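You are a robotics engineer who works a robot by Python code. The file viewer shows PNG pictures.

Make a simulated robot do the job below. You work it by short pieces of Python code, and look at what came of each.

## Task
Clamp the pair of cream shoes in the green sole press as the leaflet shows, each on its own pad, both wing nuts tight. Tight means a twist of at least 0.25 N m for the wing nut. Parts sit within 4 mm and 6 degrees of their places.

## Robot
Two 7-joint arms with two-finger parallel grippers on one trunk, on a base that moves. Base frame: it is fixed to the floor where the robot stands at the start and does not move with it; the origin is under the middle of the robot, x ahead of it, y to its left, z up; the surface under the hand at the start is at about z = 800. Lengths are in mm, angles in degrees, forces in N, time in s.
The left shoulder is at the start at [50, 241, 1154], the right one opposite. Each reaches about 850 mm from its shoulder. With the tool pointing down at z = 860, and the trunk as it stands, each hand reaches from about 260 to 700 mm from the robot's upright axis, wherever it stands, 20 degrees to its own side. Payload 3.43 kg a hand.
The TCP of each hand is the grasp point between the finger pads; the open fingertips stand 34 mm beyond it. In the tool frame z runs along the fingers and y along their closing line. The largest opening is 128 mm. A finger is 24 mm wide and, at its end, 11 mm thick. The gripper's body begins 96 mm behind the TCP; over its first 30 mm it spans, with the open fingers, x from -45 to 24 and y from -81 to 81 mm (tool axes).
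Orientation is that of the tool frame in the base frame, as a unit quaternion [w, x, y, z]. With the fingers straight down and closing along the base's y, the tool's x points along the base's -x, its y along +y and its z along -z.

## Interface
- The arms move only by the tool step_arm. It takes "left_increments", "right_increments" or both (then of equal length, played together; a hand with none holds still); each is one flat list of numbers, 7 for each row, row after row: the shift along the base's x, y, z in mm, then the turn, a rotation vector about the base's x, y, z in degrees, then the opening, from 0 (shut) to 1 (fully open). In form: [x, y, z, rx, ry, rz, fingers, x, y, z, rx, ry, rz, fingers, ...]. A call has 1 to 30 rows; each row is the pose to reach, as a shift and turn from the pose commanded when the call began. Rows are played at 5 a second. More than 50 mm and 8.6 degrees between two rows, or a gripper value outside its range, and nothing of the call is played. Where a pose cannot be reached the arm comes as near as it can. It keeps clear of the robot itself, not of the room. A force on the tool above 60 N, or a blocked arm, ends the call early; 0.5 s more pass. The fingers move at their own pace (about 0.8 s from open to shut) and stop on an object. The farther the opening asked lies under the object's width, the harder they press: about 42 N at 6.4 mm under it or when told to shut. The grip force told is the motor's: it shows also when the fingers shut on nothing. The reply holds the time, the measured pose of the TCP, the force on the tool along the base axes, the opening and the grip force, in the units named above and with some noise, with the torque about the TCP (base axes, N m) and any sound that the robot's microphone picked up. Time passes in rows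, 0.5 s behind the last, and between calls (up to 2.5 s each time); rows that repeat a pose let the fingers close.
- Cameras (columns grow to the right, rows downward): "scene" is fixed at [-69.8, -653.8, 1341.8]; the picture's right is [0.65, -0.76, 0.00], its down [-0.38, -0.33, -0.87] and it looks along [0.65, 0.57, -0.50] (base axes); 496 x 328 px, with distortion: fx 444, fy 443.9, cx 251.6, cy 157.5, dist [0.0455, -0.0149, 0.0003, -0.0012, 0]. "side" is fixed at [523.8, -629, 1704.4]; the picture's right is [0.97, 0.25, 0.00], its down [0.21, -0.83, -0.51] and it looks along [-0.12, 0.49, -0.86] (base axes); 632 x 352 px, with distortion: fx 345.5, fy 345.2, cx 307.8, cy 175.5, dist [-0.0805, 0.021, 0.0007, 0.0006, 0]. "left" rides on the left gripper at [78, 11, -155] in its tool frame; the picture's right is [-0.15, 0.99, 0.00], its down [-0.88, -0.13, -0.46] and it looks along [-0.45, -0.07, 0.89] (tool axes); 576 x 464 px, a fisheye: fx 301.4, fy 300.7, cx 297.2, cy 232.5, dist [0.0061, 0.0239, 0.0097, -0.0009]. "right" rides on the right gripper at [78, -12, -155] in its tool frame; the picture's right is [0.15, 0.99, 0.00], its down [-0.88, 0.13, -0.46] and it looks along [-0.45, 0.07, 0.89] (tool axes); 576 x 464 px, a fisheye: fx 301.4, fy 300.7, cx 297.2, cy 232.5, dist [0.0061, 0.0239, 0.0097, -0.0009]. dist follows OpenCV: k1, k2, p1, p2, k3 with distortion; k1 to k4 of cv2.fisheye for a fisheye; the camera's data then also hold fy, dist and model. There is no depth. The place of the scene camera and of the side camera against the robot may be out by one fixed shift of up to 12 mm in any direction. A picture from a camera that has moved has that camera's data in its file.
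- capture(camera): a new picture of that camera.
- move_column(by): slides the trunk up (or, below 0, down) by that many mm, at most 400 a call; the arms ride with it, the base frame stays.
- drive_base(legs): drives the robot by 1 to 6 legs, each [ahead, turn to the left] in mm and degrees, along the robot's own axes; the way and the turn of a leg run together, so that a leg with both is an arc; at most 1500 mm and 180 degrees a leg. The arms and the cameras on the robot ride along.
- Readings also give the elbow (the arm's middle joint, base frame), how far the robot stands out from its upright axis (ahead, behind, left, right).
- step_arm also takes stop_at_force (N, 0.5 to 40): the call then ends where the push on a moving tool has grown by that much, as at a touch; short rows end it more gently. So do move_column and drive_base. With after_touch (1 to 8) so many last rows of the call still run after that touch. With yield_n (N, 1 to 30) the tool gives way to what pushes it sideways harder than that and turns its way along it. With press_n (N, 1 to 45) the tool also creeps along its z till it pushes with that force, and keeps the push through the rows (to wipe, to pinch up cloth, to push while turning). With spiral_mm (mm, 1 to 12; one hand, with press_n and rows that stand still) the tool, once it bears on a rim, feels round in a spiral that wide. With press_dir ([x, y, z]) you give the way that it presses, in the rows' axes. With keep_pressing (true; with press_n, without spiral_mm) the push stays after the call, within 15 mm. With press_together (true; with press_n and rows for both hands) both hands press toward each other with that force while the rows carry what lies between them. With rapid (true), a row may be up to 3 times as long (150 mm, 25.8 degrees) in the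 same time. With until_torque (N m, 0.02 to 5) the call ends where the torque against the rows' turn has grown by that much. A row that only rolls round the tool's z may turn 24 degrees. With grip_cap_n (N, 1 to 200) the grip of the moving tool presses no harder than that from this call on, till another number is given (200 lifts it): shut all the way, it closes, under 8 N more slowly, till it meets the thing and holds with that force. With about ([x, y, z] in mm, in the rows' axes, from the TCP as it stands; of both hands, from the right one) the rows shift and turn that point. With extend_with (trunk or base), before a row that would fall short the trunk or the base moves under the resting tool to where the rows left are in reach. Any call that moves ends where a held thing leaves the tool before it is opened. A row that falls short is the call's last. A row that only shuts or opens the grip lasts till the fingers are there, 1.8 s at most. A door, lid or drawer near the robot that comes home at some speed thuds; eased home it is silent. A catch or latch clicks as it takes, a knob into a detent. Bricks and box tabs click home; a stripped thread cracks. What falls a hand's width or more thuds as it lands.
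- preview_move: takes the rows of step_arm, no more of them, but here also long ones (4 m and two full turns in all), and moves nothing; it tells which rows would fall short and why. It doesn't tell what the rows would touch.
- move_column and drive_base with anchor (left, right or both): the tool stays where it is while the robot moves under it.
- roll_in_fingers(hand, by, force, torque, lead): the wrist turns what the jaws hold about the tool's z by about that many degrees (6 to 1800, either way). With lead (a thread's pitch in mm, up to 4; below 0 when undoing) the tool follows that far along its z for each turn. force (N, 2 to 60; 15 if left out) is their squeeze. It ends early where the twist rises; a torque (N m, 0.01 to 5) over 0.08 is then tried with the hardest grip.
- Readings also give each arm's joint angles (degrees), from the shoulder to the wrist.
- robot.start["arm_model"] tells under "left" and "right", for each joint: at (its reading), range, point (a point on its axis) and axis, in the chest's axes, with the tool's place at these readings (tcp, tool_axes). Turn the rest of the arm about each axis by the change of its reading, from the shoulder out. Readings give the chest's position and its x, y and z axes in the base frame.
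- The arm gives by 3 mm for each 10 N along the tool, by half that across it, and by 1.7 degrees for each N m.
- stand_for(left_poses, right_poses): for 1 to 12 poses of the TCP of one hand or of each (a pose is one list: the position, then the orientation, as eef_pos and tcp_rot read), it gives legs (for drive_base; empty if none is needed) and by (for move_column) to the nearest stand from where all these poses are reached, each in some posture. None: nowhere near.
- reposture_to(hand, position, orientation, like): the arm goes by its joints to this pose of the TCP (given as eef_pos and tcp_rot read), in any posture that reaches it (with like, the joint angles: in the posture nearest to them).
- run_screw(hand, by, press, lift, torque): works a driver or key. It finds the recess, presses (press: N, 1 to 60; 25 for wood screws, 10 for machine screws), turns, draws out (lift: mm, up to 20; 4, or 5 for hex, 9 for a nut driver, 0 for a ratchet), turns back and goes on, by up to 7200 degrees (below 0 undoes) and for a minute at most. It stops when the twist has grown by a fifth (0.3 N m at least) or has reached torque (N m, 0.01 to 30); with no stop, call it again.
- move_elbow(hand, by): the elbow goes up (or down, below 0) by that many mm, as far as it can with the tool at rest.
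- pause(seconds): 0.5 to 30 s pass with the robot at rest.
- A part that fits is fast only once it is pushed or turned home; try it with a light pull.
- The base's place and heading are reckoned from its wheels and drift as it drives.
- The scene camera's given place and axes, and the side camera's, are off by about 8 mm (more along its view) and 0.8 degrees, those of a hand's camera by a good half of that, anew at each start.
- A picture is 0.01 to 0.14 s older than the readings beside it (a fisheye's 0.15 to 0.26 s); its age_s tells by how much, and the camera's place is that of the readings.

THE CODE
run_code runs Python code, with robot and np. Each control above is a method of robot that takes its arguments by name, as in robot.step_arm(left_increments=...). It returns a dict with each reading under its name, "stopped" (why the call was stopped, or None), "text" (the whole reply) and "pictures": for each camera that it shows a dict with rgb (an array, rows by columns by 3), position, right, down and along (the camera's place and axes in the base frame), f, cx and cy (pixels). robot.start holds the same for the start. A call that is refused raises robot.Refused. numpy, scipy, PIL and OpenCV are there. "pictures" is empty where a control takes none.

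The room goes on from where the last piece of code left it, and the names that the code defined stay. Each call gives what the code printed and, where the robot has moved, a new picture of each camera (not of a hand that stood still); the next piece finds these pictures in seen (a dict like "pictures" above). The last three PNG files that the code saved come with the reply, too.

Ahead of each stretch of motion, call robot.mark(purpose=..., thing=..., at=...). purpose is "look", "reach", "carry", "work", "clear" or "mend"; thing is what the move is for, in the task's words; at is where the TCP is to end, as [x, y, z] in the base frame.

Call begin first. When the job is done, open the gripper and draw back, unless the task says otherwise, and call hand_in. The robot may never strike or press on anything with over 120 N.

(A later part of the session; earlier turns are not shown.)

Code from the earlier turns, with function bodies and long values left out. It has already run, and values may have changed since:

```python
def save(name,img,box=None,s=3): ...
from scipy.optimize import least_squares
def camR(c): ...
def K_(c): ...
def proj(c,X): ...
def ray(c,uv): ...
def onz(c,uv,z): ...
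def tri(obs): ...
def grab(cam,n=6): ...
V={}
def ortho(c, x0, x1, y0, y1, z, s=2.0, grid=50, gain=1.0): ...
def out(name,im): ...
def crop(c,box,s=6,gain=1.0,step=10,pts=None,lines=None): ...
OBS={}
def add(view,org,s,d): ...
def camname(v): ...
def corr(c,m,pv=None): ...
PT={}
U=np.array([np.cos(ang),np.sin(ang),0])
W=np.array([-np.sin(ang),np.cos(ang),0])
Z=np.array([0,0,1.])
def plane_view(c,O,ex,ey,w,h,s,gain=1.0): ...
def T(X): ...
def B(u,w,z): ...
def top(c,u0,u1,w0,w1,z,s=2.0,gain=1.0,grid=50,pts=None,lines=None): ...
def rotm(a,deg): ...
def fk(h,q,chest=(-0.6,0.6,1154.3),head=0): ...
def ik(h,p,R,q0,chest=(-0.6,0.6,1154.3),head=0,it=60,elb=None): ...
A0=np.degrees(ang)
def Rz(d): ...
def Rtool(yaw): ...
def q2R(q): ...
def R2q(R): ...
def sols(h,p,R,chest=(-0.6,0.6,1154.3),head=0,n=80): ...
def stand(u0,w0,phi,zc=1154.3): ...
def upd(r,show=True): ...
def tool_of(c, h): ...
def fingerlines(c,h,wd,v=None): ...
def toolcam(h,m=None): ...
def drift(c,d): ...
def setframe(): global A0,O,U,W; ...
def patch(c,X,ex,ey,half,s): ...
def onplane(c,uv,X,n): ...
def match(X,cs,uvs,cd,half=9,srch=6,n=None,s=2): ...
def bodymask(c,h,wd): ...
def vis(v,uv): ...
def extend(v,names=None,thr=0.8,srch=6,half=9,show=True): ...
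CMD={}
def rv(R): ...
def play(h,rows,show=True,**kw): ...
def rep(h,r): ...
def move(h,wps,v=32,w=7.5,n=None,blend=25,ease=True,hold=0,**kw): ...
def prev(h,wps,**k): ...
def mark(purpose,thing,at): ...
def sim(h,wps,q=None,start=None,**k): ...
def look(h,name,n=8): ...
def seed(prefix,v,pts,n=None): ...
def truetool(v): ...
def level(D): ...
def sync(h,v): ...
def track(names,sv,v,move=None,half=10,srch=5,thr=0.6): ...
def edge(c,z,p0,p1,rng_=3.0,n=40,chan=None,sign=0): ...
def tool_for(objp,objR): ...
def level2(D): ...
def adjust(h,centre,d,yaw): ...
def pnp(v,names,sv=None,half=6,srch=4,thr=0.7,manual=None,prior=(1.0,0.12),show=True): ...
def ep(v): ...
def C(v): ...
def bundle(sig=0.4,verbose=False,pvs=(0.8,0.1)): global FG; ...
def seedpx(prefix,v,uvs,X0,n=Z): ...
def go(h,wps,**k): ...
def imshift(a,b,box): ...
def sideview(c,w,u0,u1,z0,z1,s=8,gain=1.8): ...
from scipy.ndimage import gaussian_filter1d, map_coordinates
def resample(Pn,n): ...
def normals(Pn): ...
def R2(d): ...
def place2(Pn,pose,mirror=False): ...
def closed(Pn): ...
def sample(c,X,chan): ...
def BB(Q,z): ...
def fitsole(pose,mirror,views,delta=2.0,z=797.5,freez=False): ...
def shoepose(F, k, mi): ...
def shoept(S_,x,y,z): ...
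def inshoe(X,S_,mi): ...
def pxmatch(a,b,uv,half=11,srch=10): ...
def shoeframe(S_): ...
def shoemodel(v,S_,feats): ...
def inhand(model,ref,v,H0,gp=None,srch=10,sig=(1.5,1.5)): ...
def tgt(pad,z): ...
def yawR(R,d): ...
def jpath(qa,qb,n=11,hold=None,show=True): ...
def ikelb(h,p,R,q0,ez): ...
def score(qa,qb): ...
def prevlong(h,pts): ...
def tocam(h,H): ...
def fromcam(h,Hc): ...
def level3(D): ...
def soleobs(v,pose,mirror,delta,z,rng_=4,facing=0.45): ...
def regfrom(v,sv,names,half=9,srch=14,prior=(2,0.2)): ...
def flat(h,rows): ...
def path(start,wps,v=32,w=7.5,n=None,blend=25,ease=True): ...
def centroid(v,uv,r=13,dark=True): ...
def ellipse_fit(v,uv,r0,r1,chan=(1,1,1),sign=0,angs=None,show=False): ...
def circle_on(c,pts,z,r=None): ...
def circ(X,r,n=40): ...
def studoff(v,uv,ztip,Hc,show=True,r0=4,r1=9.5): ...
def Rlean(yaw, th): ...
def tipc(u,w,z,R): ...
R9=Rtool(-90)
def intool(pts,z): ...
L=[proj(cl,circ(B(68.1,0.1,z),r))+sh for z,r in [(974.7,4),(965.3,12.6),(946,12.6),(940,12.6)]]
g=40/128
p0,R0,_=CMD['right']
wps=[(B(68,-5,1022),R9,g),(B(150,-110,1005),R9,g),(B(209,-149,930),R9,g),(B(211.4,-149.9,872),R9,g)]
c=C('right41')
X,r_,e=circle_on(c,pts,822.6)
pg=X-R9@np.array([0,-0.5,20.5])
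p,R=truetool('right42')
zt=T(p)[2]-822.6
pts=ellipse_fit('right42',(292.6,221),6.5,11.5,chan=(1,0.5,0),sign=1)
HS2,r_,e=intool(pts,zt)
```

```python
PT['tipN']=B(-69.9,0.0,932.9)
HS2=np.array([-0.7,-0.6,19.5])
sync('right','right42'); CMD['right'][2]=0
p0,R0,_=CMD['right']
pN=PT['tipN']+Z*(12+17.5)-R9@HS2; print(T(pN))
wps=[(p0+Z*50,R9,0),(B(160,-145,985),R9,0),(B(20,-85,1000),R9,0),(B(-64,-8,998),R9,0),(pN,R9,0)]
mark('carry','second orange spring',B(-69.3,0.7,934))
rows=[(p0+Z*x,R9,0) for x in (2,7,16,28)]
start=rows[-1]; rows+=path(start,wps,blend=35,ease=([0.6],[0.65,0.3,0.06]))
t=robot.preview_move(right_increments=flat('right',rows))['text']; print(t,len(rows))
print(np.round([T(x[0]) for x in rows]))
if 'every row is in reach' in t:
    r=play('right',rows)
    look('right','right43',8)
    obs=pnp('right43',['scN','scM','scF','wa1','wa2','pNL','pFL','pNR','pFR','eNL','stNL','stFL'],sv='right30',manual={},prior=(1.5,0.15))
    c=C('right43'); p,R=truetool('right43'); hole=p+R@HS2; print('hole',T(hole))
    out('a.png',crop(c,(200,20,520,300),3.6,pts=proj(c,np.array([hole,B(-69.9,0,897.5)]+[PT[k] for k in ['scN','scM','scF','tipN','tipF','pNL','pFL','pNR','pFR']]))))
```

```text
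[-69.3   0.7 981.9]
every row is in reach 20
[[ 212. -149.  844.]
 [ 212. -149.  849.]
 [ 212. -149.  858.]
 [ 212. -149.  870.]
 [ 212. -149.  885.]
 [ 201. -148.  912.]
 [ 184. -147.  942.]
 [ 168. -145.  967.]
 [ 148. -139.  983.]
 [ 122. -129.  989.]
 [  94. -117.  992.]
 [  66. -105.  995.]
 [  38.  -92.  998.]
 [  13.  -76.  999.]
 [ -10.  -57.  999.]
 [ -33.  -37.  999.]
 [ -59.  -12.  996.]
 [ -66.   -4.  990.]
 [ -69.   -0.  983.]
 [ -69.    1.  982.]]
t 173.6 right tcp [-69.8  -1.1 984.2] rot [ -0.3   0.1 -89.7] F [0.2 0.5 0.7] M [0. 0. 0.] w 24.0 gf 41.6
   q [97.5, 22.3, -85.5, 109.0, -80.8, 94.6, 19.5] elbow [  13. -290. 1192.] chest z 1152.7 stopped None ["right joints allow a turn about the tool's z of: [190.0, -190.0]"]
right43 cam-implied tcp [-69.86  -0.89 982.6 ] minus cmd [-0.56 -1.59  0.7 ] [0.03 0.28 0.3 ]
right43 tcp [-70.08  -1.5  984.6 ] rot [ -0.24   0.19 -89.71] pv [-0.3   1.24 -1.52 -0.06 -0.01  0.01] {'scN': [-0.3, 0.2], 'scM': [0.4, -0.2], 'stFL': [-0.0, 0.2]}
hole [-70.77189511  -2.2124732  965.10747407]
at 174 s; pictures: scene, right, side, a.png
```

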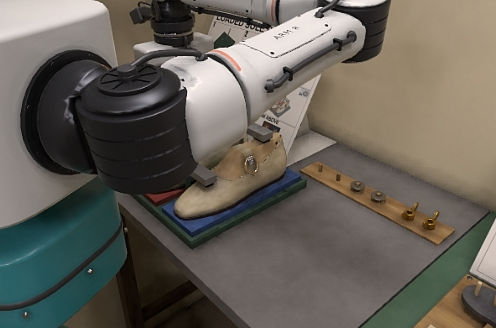

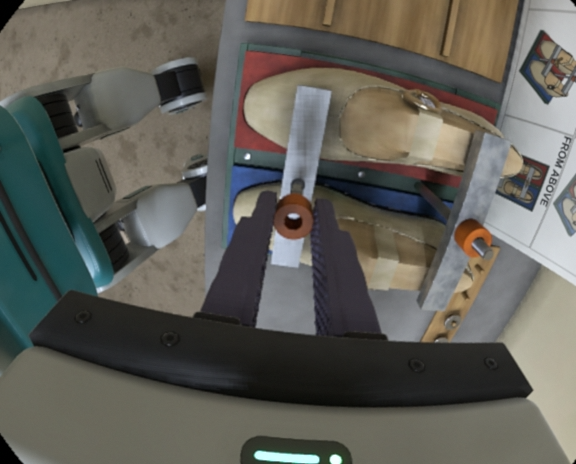

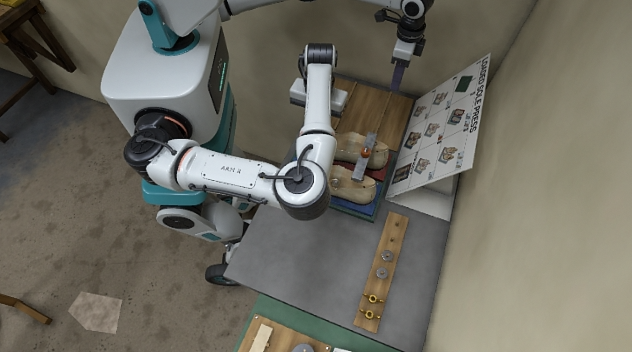

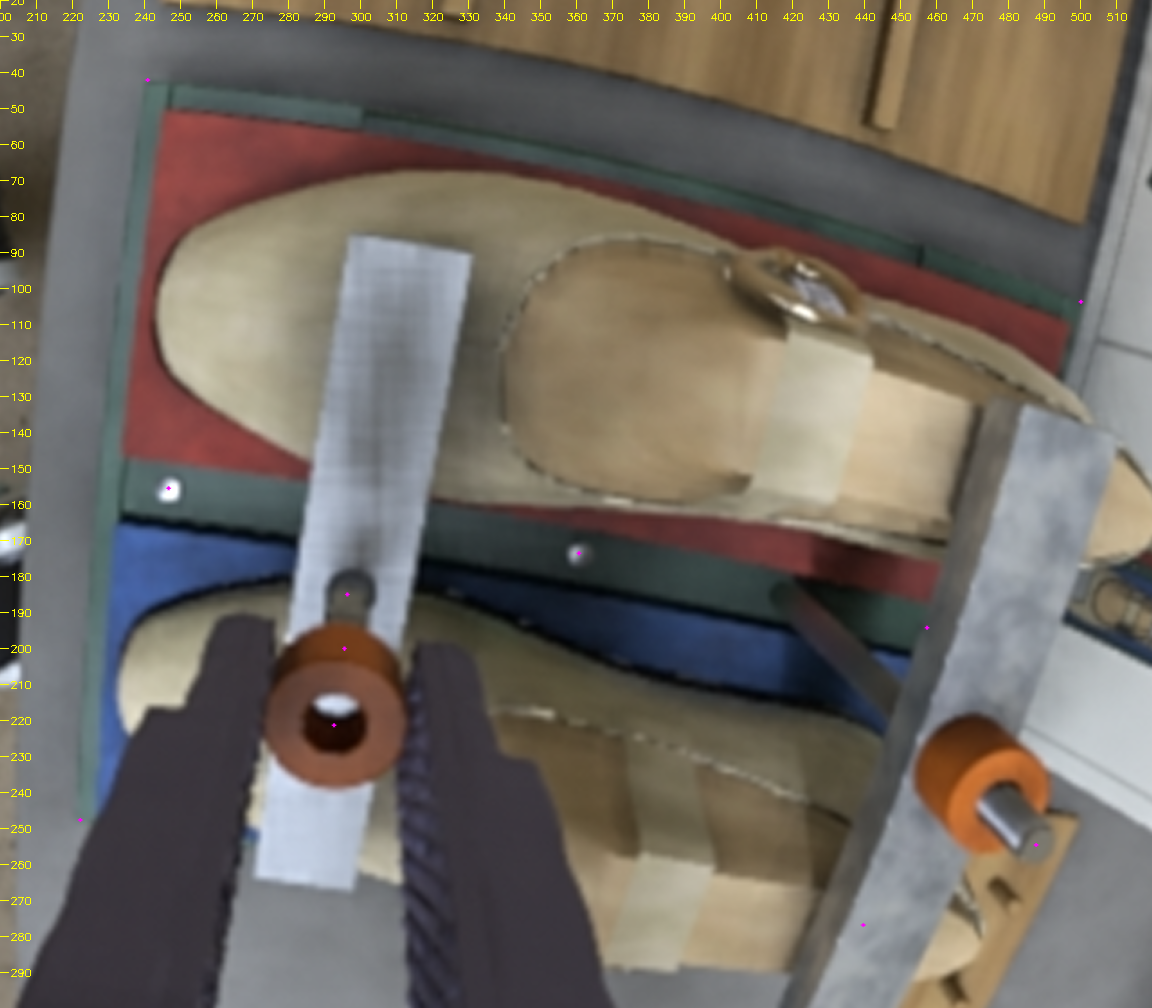

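```python
for k,v in {'tipF':[488.5,258.2],'scN':[244.9,157.7],'scM':[359.8,175.3],'pNL':[237.9,43.1]}.items(): OBS[k]['right30']=np.array(v)
obs=pnp('right43',['scN','scM','pNL','stFL'],sv='right30',manual={'tipF':np.array([487.0,255.4])},prior=(1.5,0.15))
c=C('right43'); p,R=truetool('right43'); hole=p+R@HS2; print('hole',T(hole))
out('a.png',crop(c,(275,165,320,225),14,gain=1.3,lines=[proj(c,circ(B(-69.9,0,897.3),5.8)),proj(c,circ(B(-69.9,0,907),5))]))
out('b.png',crop(c,(470,240,505,275),16,gain=1.3,lines=[proj(c,circ(PT['tipF'],4))]))
```

```text
right43 tcp [-69.97  -0.73 984.71] rot [ -0.33   0.14 -89.77] pv [ 0.13  0.37 -1.95 -0.15 -0.08  0.05] {'tipF': [0.2, -0.1], 'scN': [-0.3, 0.1], 'scM': [-0.0, 0.1], 'pNL': [0.1, -0.0], 'stFL': [-0.1, 0.2]}
hole [-70.66616409  -1.47301523 965.21229037]
at 174 s; pictures: a.png, b.png
```

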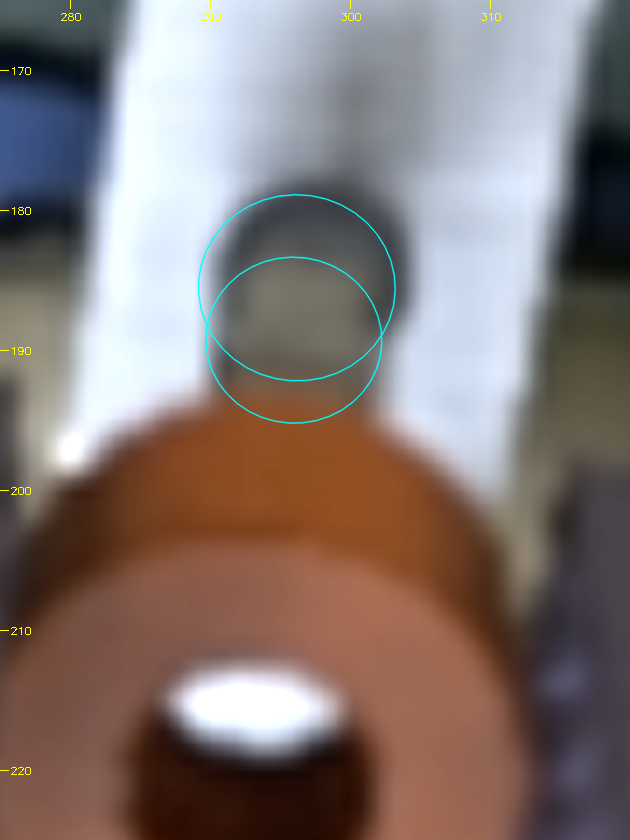

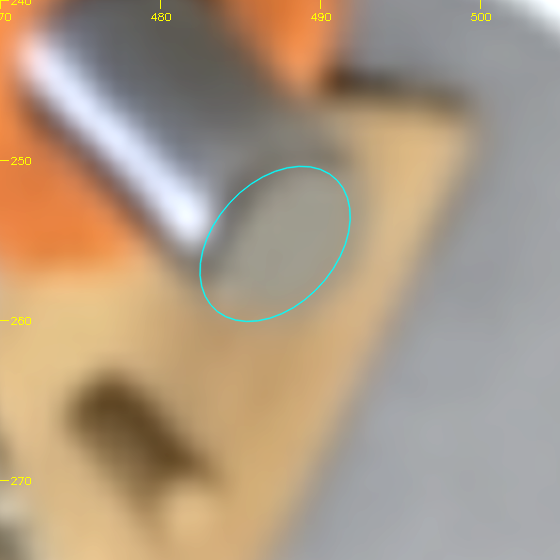

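```python
p0,R0,g=CMD['right']
p1=p0+Rz(A0)@np.array([0.8,1.3,0])
dz=np.cumsum([2,3.5,3.5,3,2,2,2.5,3.5,4,4,4,3,2,1.5,1.5,1.5,1.5,1.5,1.5,1.3,1.3,1.3,1.3,1.3,1.3,1.3,1.3])
rows=[(p1-Z*x,R0,0) for x in dz]; print(dz[-1])
r=play('right',rows,stop_at_force=5)
look('right','right44',8); V['left_s2']=grab('left',8)
c=C('right44'); 
out('a.png',crop(c,(265,185,320,250),12,gain=1.2))
out('b.png',crop(V['left_s2'],(0,40,120,140),8,gain=1.4))
```

```text
58.39999999999998
t 177.2 right tcp [-69.2   1.1 945.3] rot [ -0.3   0.1 -89.7] F [-0.1 -0.3  0.7] M [-0.03 -0.01  0.05] w 24.0 gf 42.3
   q [93.7, 22.3, -88.6, 109.7, -85.6, 91.4, 19.6] elbow [  18. -288. 1173.] chest z 1152.6 stopped stopped in row 15 (right hand): the force on the tool changed by as much as was asked; the commanded pose now lies on the row's line, as far along as the tool got ["right joints allow a turn about the tool's z of: [150.0, -190.0]", "stopped in row 15 (right hand): the force on the tool changed by as much as was asked; the commanded pose now lies on the row's line, as far along as the tool got"]
right44 cam-implied tcp [-69.67   1.32 945.52] minus cmd [-0.47  0.24  0.22] [0.11 0.07 0.02]
at 177 s; pictures: scene, right, side, a.png, b.png
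```

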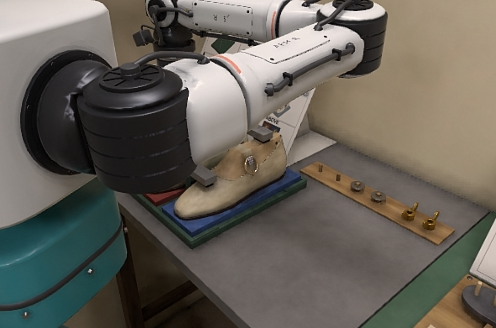

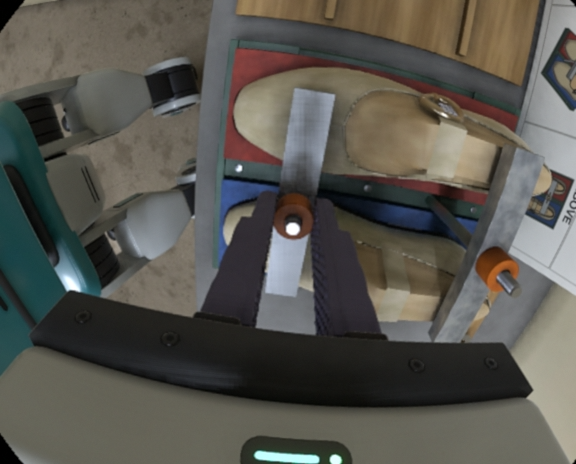

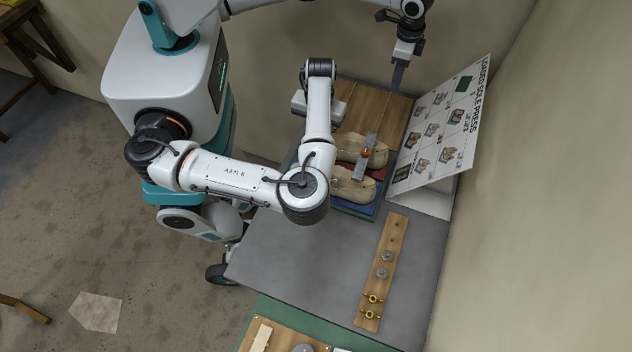

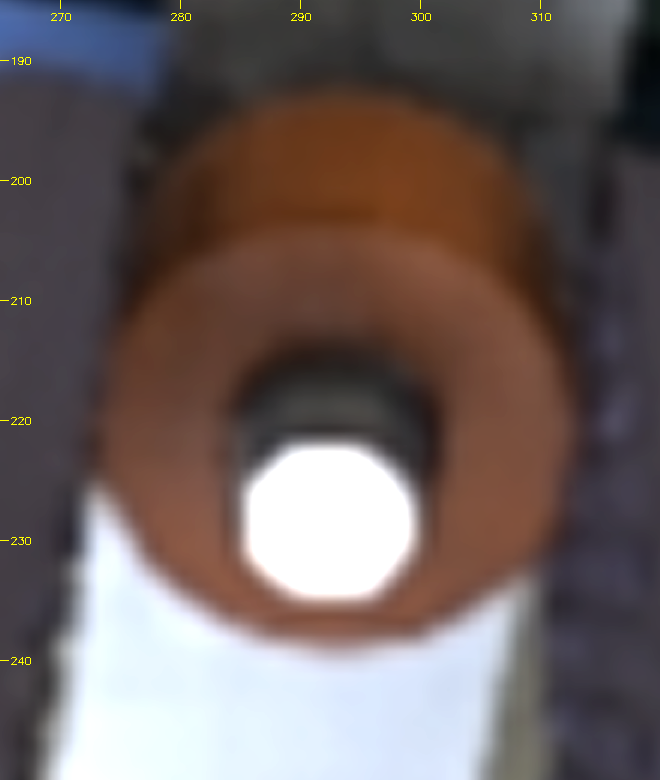

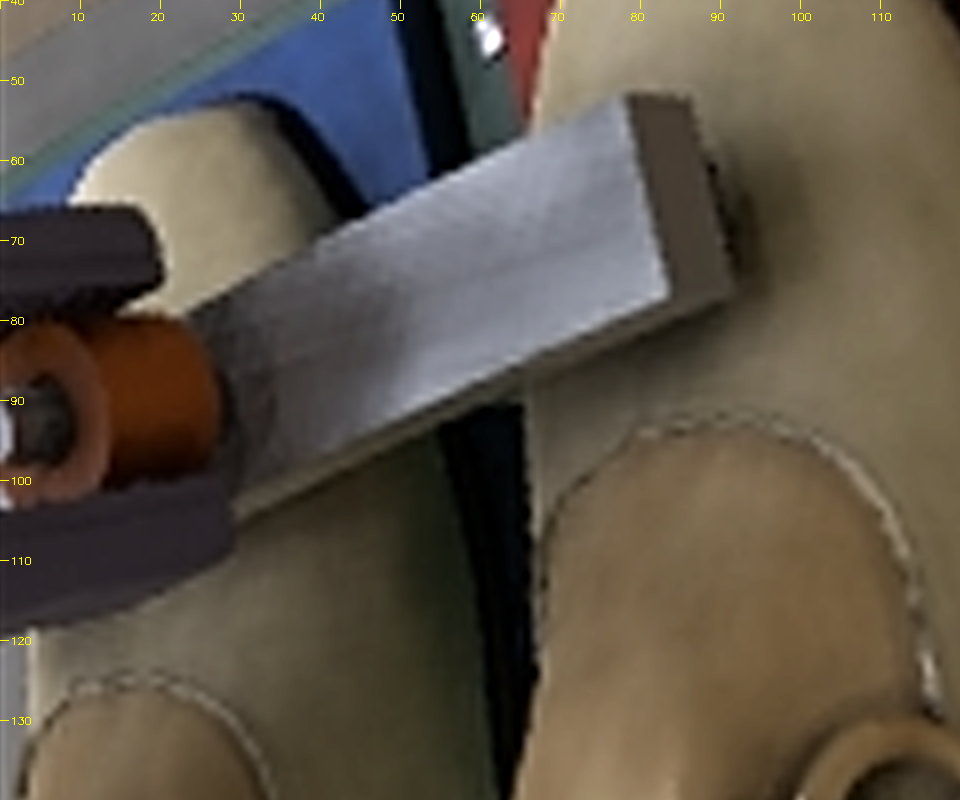

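```python
mark('work','second orange spring',B(-69.3,0.5,935))
p0,R0,g=CMD['right']
r=play('right',[(p0,R0,0)]*3,press_n=6,spiral_mm=2)
look('right','right45',8); V['left_s2']=grab('left',8)
c=C('right45'); 
out('a.png',crop(c,(265,185,320,250),12,gain=1.2))
out('b.png',crop(V['left_s2'],(0,40,120,140),8,gain=1.4))
```

```text
t 183.2 right tcp [-70.3   0.4 936.1] rot [ -0.2  -0.1 -89.8] F [-0.9 -0.1  0.5] M [0.02 0.   0.01] w 24.0 gf 42.0
   q [92.8, 22.2, -89.3, 110.1, -86.9, 90.9, 20.1] elbow [  15. -287. 1167.] chest z 1152.6 stopped stopped in row 3 (right hand): it sank and bears again, or is held from two sides; the commanded pose is now the measured one ["right joints allow a turn about the tool's z of: [150.0, -190.0]", 'the right tool went since the first touch: [-0.9, -0.6, -9.2]', 'stopped in row 3 (right hand): it sank and bears again, or is held from two sides; the commanded pose is now the measured one']
right45 cam-implied tcp [-72.14  -0.47 934.24] minus cmd [-1.82 -0.89 -1.86] [0.19 0.12 0.03]
at 183 s; pictures: scene, right, side, a.png, b.png
```

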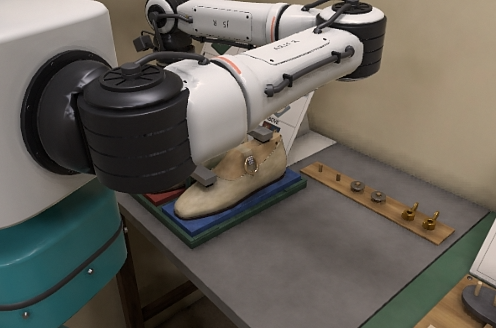

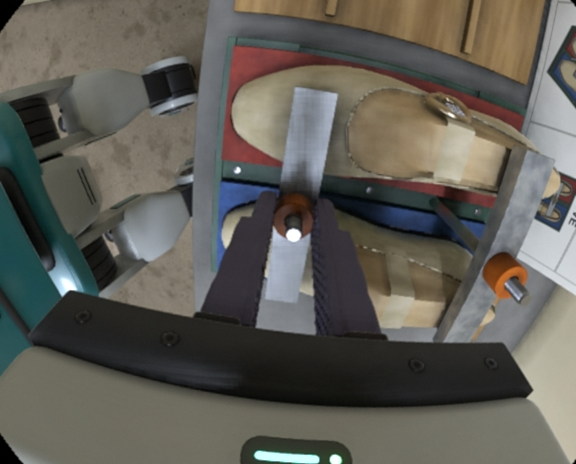

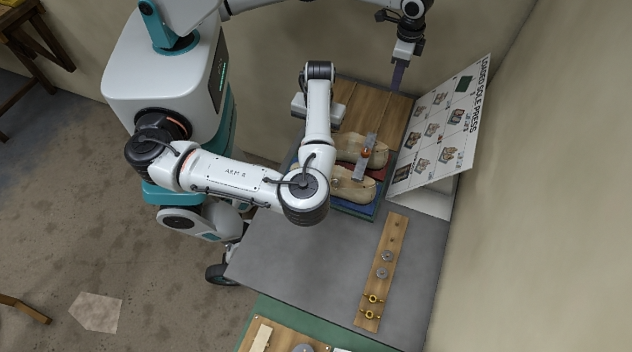

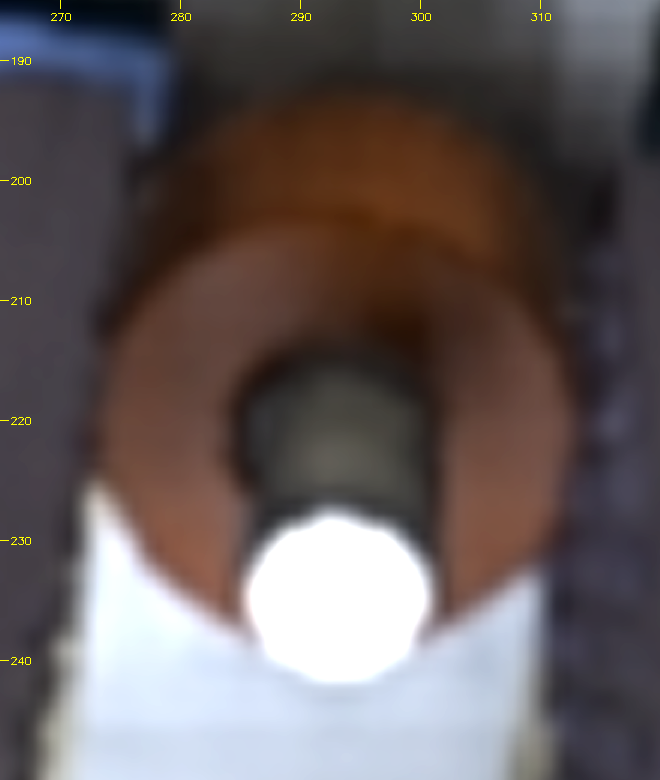

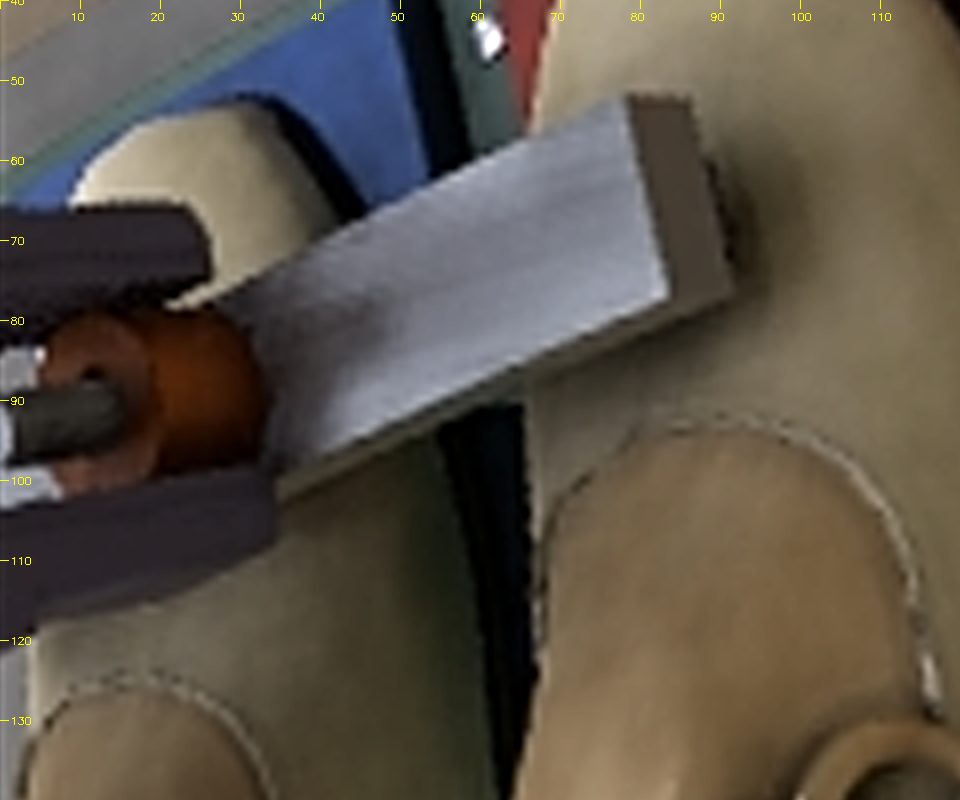

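```python
def fitcircle3(views,X0,r0,rad=(0.8,1.2),chan=(1,1,1),sign=-1,angs=None):
    data=[]
    for v in views:
        c=C(v); img=V[v]['rgb'].astype(np.float32)@np.array(chan,np.float32); P_=[]
        for a in np.radians(np.arange(0,360,7.5) if angs is None else angs):
            rr=np.linspace(r0*rad[0],r0*rad[1],61); uv=proj(c,X0+np.outer(rr,np.cos(a)*U+np.sin(a)*W))
            pr=map_coordinates(img,[uv[:,1],uv[:,0]],order=3,mode='nearest'); gq=gaussian_filter1d(pr,3,order=1)*sign
            j=gq[4:-4].argmax()+4; P_.append(uv[j])
        data.append((c,np.array(P_)))
    def f(q): return np.concatenate([np.linalg.norm(onz(c,P_,q[2])[:,:2]-q[:2],axis=1)-q[3] for c,P_ in data])
    s=least_squares(f,np.r_[X0,r0],loss='cauchy',f_scale=0.2)
    return s.x[:3],s.x[3],np.median(np.abs(s.fun)),data
for nm,w_ in (('wa1',-200.6),('wa2',-250.1)):
    for vs in (['right26','right41'],['right19','right26','right27','right29','right41','right33']):
        if nm=='wa2': vs=[v for v in vs if v!='right33']
        X,r_,e,_=fitcircle3(vs,B(210.9,w_,816),15,chan=(-0.3,0,1)); print(nm,T(X),r_,e)
        X,r_,e,_=fitcircle3(vs,X,15,chan=(-0.3,0,1)); print(nm,T(X),r_,e)
out('a.png',crop(V['scene_b2'],(335,165,455,245),9,gain=1.5))
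out('b.png',crop(V['right42'],(250,250,320,335),10,gain=1.2))
```

```text
wa1 [ 210.63841144 -200.68289034  815.30612919] 15.046462688989367 0.19164965364547992
wa1 [ 210.65285844 -200.62436829  815.4290235 ] 15.032464080343038 0.1752262923180492
wa1 [ 210.70481696 -200.25891258  817.70315919] 15.054114198470389 0.18641530339502932
wa1 [ 210.71129225 -200.23882541  817.74259196] 15.050882920760513 0.1546767875559718
wa2 [ 210.10390524 -252.16770722  814.23628282] 15.310249248425425 0.1868118411392823
wa2 [ 210.17234558 -251.97760727  814.62099618] 15.312000336835279 0.15876931355445922
wa2 [ 210.80089572 -249.77043312  818.86944926] 15.018240205430779 0.14616604496936603
wa2 [ 210.82733082 -249.75418977  818.91831682] 15.028101676716286 0.14921680017422112
at 183 s; pictures: a.png, b.png
```

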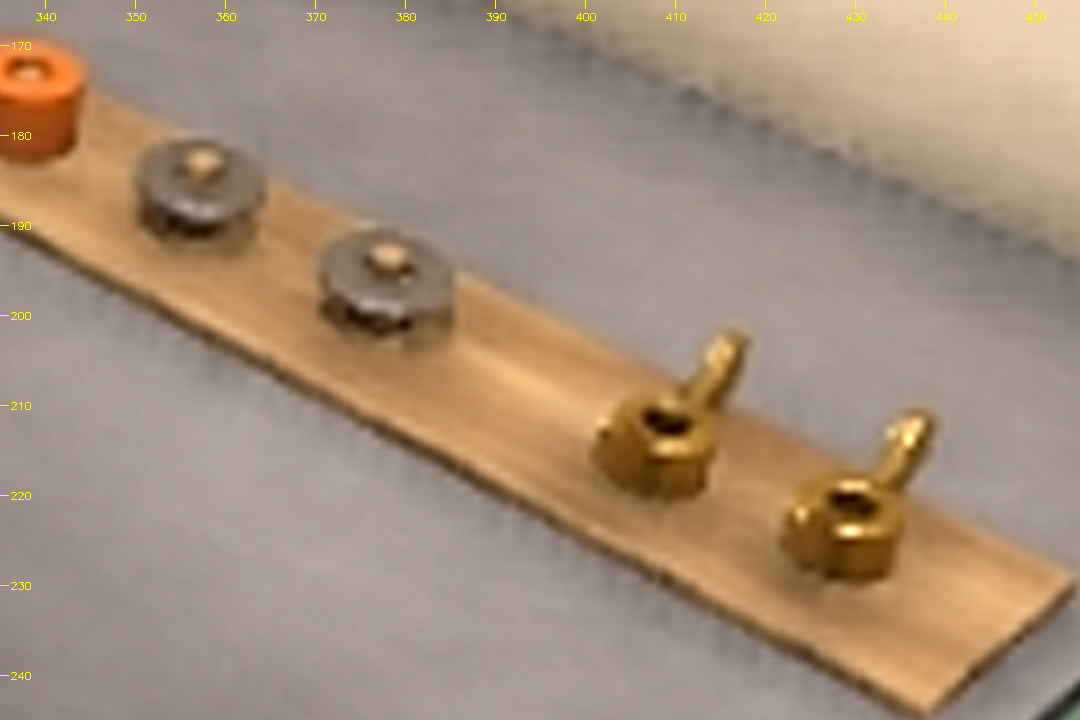

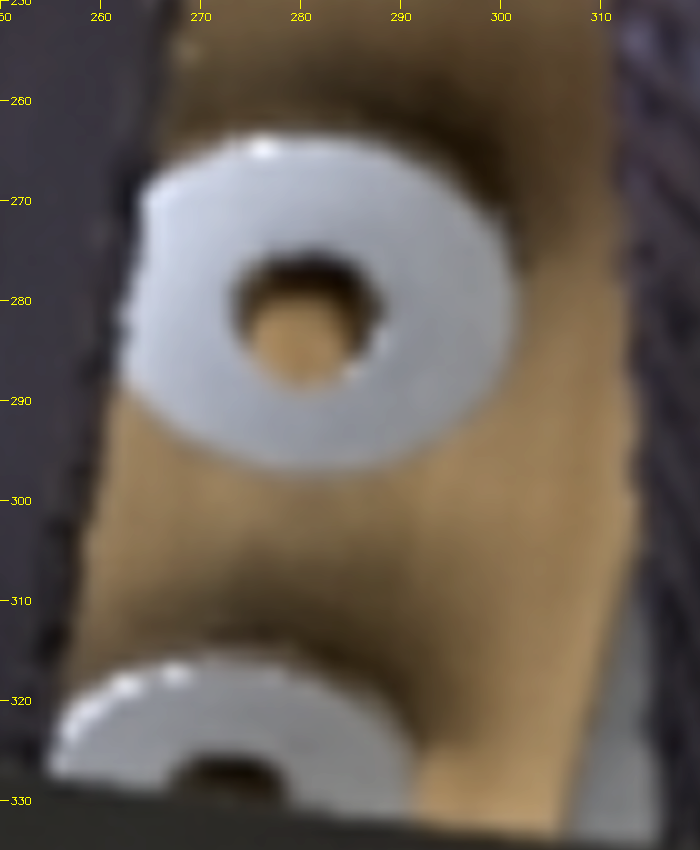

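```python
obs=pnp('right45',['scN','scM','pNL'],sv='right30',manual={},prior=(1.5,0.15))
sync('right','right45'); g=44/128
p0,R0,_=CMD['right']
mark('clear','second orange spring',B(-69,-3,985))
play('right',[(p0,R0,g)],show=False)
mark('reach','washer',B(211.3,-200.4,842))
wps=[(B(-69,-4,990),R9,g),(B(70,-125,995),R9,g),(B(205,-198,930),R9,g),(B(211.2,-200.4,870),R9,g)]
print(np.round([T(x[0]) for x in path(CMD['right'],wps,blend=22)]))
r=go('right',wps,blend=22)
look('right','right46',8)
obs=pnp('right46',['wa1','wa2','stNL','stFL','pFR','nu1'],manual={},prior=(1.2,0.12))
c=C('right46')
X,r_,e,dat=fitcircle3(['right46'],B(210.7,-200.3,816.5),15,chan=(-0.3,0,1)); print(T(X),r_,e)
out('a.png',crop(c,(160,100,440,340),4,pts=np.r_[dat[0][1],proj(c,np.array([PT[k] for k in ['wa1','wa2','nu1']]))]))
```

```text
right45 tcp [-69.99   0.76 934.78] rot [ -0.08   0.03 -89.92] pv [ 2.19 -0.5  -0.9   0.01  0.04  0.17] {'scN': [-0.3, -0.0], 'scM': [0.1, 0.1], 'pNL': [0.3, -0.1]}
[[ -70.   -1.  950.]
 [ -68.   -4.  978.]
 [ -54.  -17.  990.]
 [ -31.  -37.  991.]
 [  -9.  -57.  992.]
 [  14.  -76.  993.]
 [  37.  -96.  994.]
 [  59. -116.  994.]
 [  83. -132.  989.]
 [ 107. -145.  977.]
 [ 132. -158.  965.]
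 [ 156. -172.  954.]
 [ 181. -185.  942.]
 [ 201. -196.  927.]
 [ 208. -199.  900.]
 [ 210. -200.  881.]
 [ 211. -200.  872.]
 [ 211. -200.  870.]]
t 187.9 right tcp [ 212.2 -201.   871.1] rot [ -0.2  -0.1 -89.8] F [-0.6 -0.1 -0.5] M [-0.01 -0.02 -0.01] w 43.8 gf 0.1
   q [84.8, 45.2, -89.4, 71.3, -92.5, 86.0, -41.6] elbow [  -2. -410. 1132.] chest z 1150.2 stopped None ["right joints allow a turn about the tool's z of: [210.0, -130.0]"]
right46 cam-implied tcp [ 211.58 -200.61  870.26] minus cmd [ 0.38 -0.21  0.26] [-0.2   0.07  0.25]
right46 tcp [ 211.87 -201.01  870.33] rot [ -0.21  -0.1  -89.54] pv [-0.05  0.42  0.13  0.    0.09 -0.19] {'wa1': [0.3, -0.0], 'wa2': [-0.1, 0.0], 'stFL': [-0.3, -0.9], 'pFR': [0.1, 0.8]}
[ 203.28144031 -123.69282188 1020.20534194] 2.2587519077538293e-05 1.3011556157616943e-07
at 188 s; pictures: scene, right, side, a.png
```

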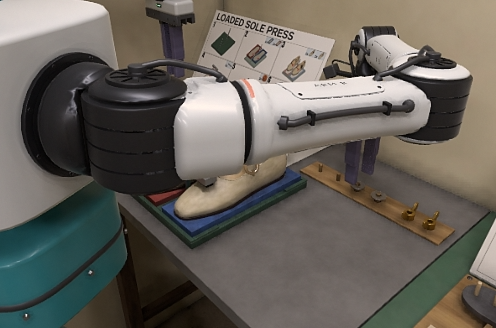

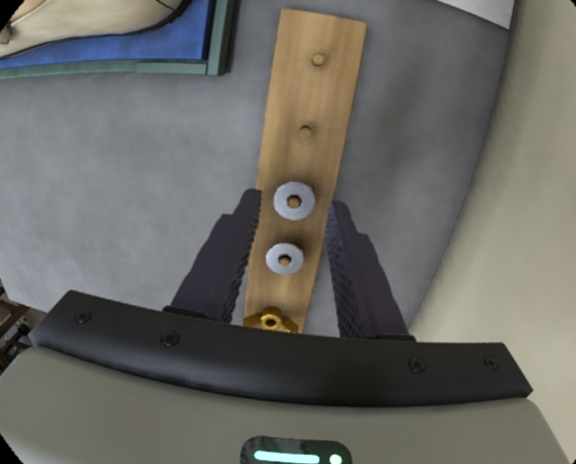

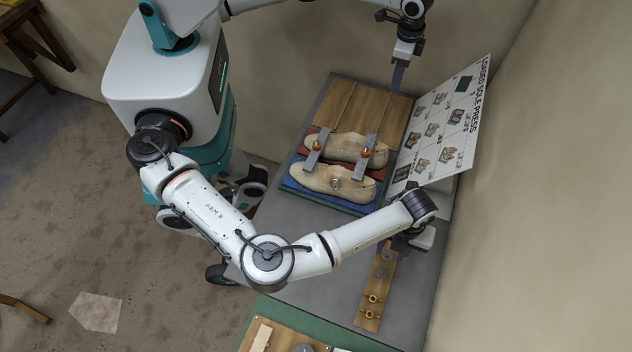

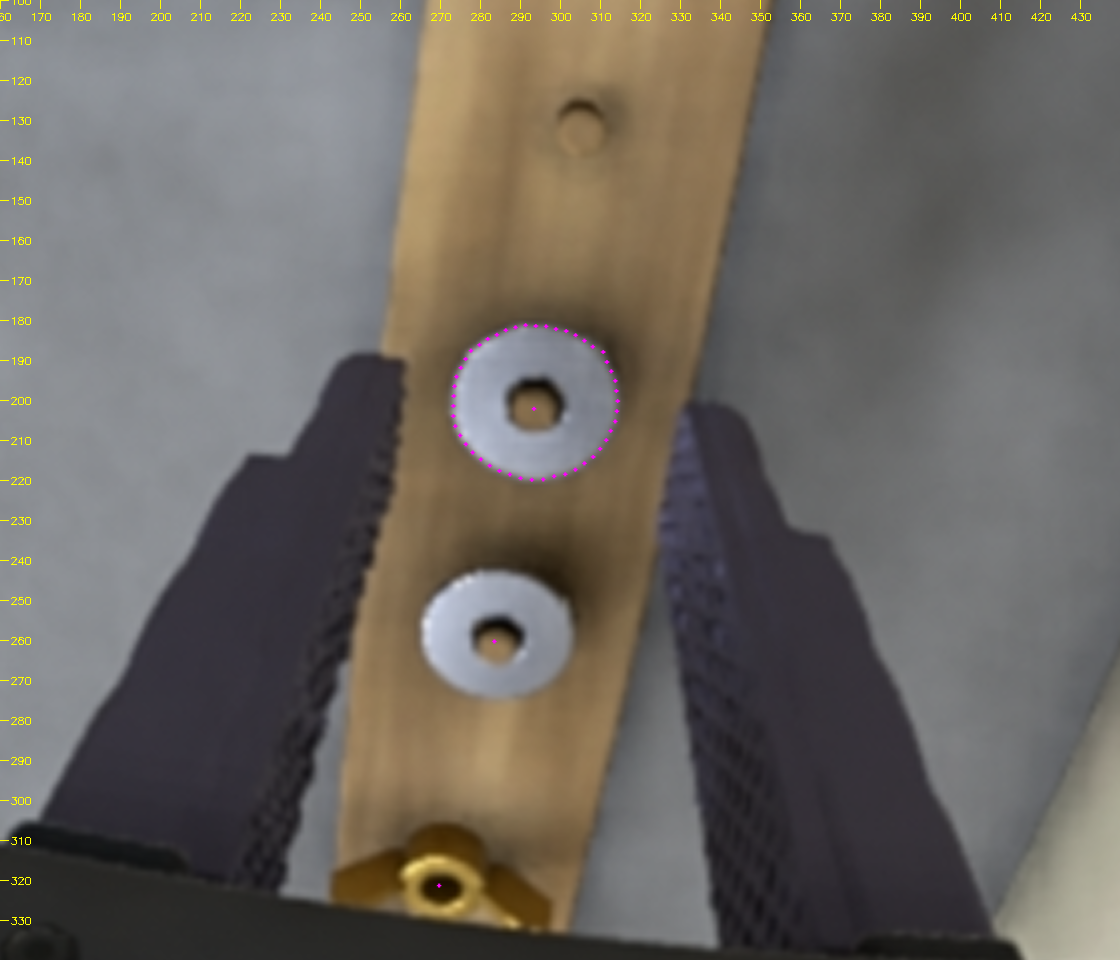

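```python
X,r_,e=circle_on(c,dat[0][1],816.7); print(T(X),r_,e)
sync('right','right46')
pg=X-R9@np.array([0,-0.55,25.5]); print(T(pg))
if np.linalg.norm((X-PT['wa1'])[:2])<1.5:
    r=go('right',[(pg+Z*18,R9,g),(pg,R9,g)],v=8,blend=8,ease=([0.6],[0.6,0.25]))
    r=play('right',[(pg,R9,0)],grip_cap_n=25)
    look('right','right47',8)
    obs=pnp('right47',['wa2','stNL','stFL','pFR'],sv='right46',manual={},prior=(1.0,0.12))
    out('a.png',crop(V['right47'],(240,160,350,280),8,gain=1.1))
```

```text
[ 211.02183491 -201.28264572  816.7       ] 14.922228146090738 0.0900142864021225
[ 211.57183491 -201.28264572  842.2       ]
t 189.4 right tcp [ 212.5 -200.7  843.6] rot [ -0.1  -0.1 -90.3] F [-0.8  0.1  0.6] M [-0.    0.03  0.01] w 43.8 gf 0.1
   q [82.1, 44.8, -90.0, 70.3, -93.5, 83.0, -41.5] elbow [  -1. -408. 1118.] chest z 1150.2 stopped None ["right joints allow a turn about the tool's z of: [210.0, -130.0]"]
t 190.5 right tcp [ 212.4 -201.   843.4] rot [  0.   -0.1 -90.3] F [-0.6 -0.3  0.1] M [-0.03  0.02  0.01] w 29.1 gf 22.9
   q [82.0, 45.0, -89.9, 70.7, -93.6, 82.8, -41.4] elbow [  -1. -408. 1120.] chest z 1150.2 stopped None ["right joints allow a turn about the tool's z of: [210.0, -130.0]"]
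right47 cam-implied tcp [ 211.15 -201.61  841.92] minus cmd [-0.42 -0.33 -0.28] [-0.   -0.08 -0.28]
right47 tcp [ 211.83 -201.94  842.4 ] rot [  0.06  -0.09 -90.22] pv [ 0.5   0.54 -0.24 -0.02  0.04 -0.05] {'wa2': [0.2, 0.0], 'pFR': [-0.1, 0.0]}
at 191 s; pictures: scene, right, side, a.png
```

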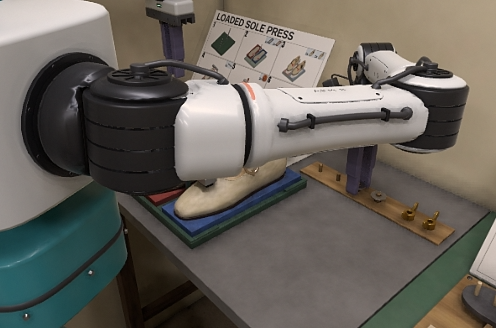

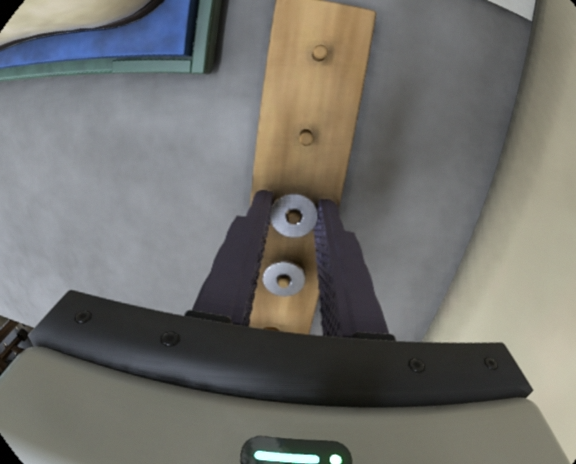

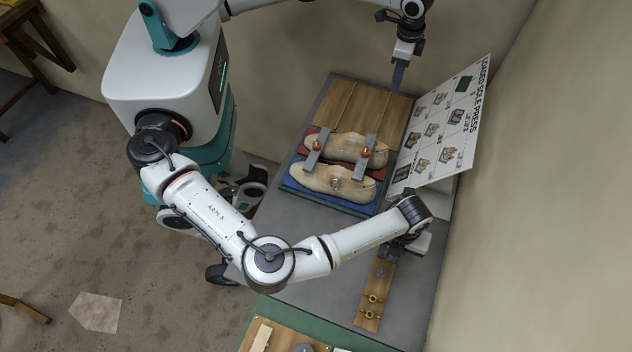

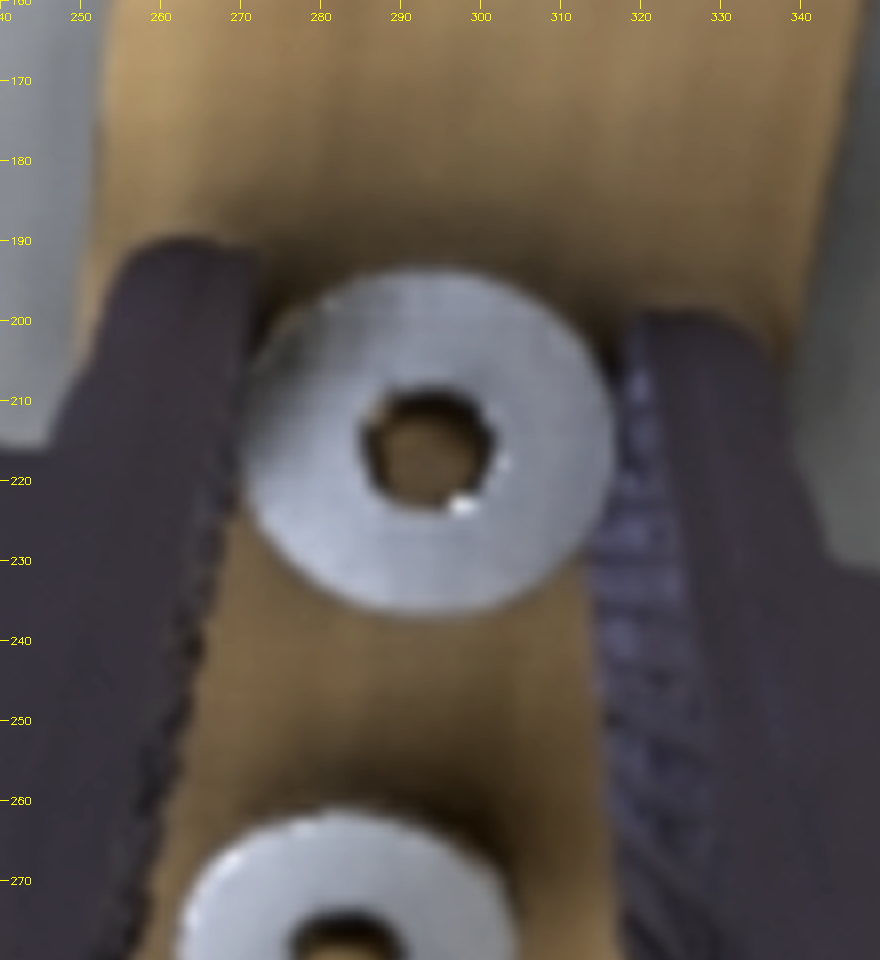

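```python
pts=ellipse_fit('right47',(293.4,216.0),6,11,chan=(-0.3,0,1),sign=1)
HW,r_,e=intool(pts,25.8); print(HW,r_,e)
pts2=ellipse_fit('right47',(293.4,215.5),19,26,chan=(-0.3,0,1),sign=-1,angs=np.r_[np.arange(30,160,7.5),np.arange(235,330,7.5)]); print(intool(pts2,25.8))
sync('right','right47'); CMD['right'][2]=0
p0,R0,_=CMD['right']
pF=PT['tipF']+Z*(12+2.5)-R9@HW; print(T(pF))
wps=[(p0+Z*45,R9,0),(B(180,-165,965),R9,0),(B(95,-40,1030),R9,0),(pF+Z*7,R9,0),(pF,R9,0)]
mark('carry','washer',B(68.7,0.3,985))
rows=[(p0+Z*x,R9,0) for x in (2,7,16)]
start=rows[-1]; rows+=path(start,wps,blend=30,ease=([0.6],[0.65,0.3,0.06]))
t=robot.preview_move(right_increments=flat('right',rows))['text']; print(t,len(rows))
if 'every row is in reach' in t:
    r=play('right',rows)
    look('right','right48',8)
    obs=pnp('right48',['scM','scF','tipN','pNL','pFL','pNR','pFR','eNL','stNL','stFL'],manual={},prior=(1.5,0.15))
    c=C('right48'); p,R=truetool('right48'); hole=p+R@HW; print('hole',T(hole))
    out('a.png',crop(c,(255,165,335,255),11,gain=1.2,lines=[proj(c,circ(hole,5.3)),proj(c,circ(PT['tipF'],4)),proj(c,circ(B(68.1,0.1,956.5),12.6))]))
```

```text
[ 0.07673583 -0.44673272 25.8       ] 5.327489114946772 0.09170252818177937
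(array([ 0.24770919, -0.48028466, 25.8       ]), np.float64(15.023536087682597), np.float64(0.07056595942178845))
[  68.54673272    0.02326417 1015.        ]
every row is in reach 17
t 194.3 right tcp [  68.     0.7 1016.4] rot [  0.2   0.4 -90.3] F [ 0.1  0.4 -0.8] M [ 0.   -0.03  0.02] w 29.1 gf 23.4
   q [99.0, 22.6, -84.6, 82.1, -82.8, 99.6, -6.7] elbow [  13. -288. 1198.] chest z 1150.8 stopped None ["right joints allow a turn about the tool's z of: [180.0, -160.0]"]
right48 cam-implied tcp [  67.35    0.77 1015.17] minus cmd [-1.2   0.75  0.17] [ 0.3   0.11 -0.3 ]
right48 tcp [  68.07    1.29 1016.32] rot [  0.23   0.22 -90.45] pv [ 0.69  0.07 -1.21 -0.03  0.03  0.18] {'scM': [-0.6, 0.1], 'scF': [-0.2, 0.3], 'pNL': [0.3, -0.4], 'stNL': [0.7, -0.1]}
hole [ 67.632876     1.49829595 990.51994259]
at 194 s; pictures: scene, right, side, a.png
```

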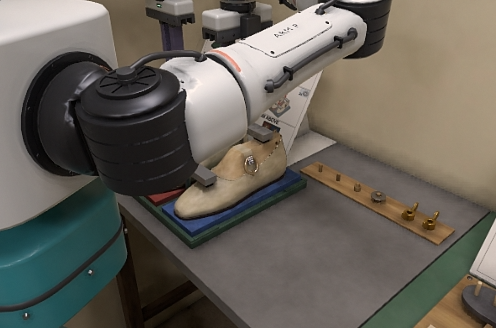

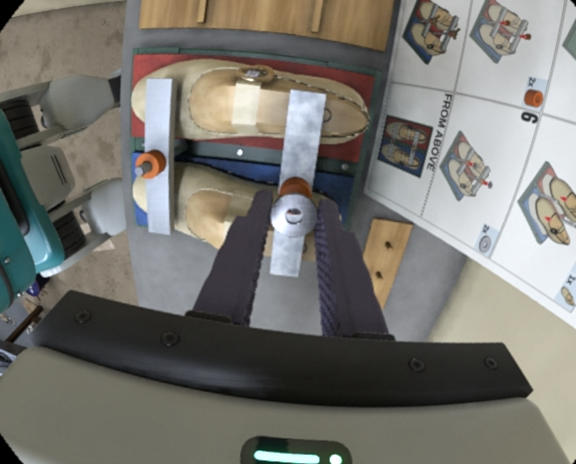

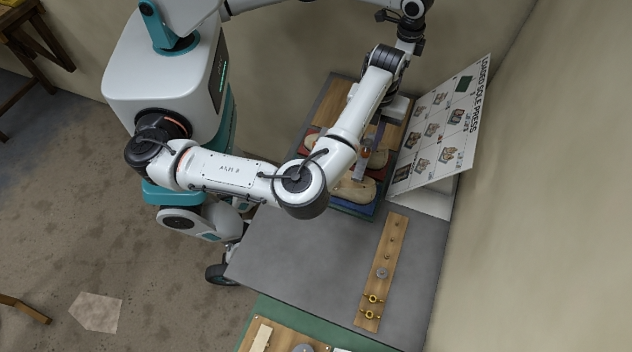

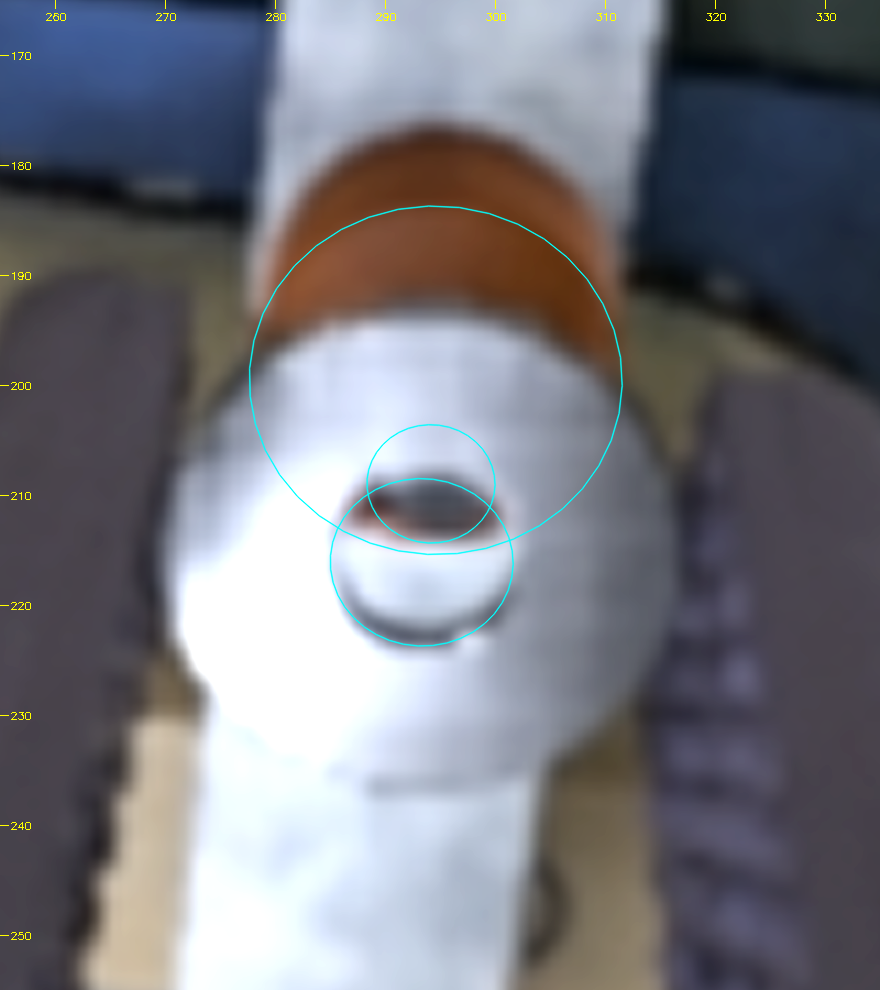

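```python
p0,R0,g=CMD['right']
p1=p0+Rz(A0)@np.array([0.6,-1.1,0])
dz=np.cumsum([2,3,3,2.5,1.5,1.5,1.5,2,2.5,2.5,2.5,2,1.5,1.3,1.2,1.2,1.2,1.2,1.2,1.2,1.2])
rows=[(p1-Z*x,R0,0) for x in dz]; print(dz[-1])
r=play('right',rows,stop_at_force=3)
look('right','right49',8); V['left_s2']=grab('left',8)
c=C('right49'); 
out('a.png',crop(c,(255,175,335,255),11,gain=1.1))
out('b.png',crop(V['left_s2'],(0,180,120,280),8,gain=1.4))
```

```text
37.70000000000001
t 198.1 right tcp [ 67.9   0.6 985.7] rot [  0.1   0.3 -90.3] F [ 0.6 -0.3  0.7] M [-0.02 -0.01  0.02] w 29.1 gf 23.2
   q [96.1, 23.5, -86.0, 84.0, -84.9, 96.8, -6.2] elbow [  13. -294. 1184.] chest z 1150.8 stopped stopped in row 17 (right hand): the force on the tool changed by as much as was asked; the commanded pose now lies on the row's line, as far along as the tool got ["right joints allow a turn about the tool's z of: [180.0, -160.0]", "stopped in row 17 (right hand): the force on the tool changed by as much as was asked; the commanded pose now lies on the row's line, as far along as the tool got"]
right49 cam-implied tcp [ 67.17  -1.42 984.8 ] minus cmd [-0.69 -1.98 -0.9 ] [ 0.04  0.01 -0.04]
at 198 s; pictures: scene, right, side, a.png, b.png
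```

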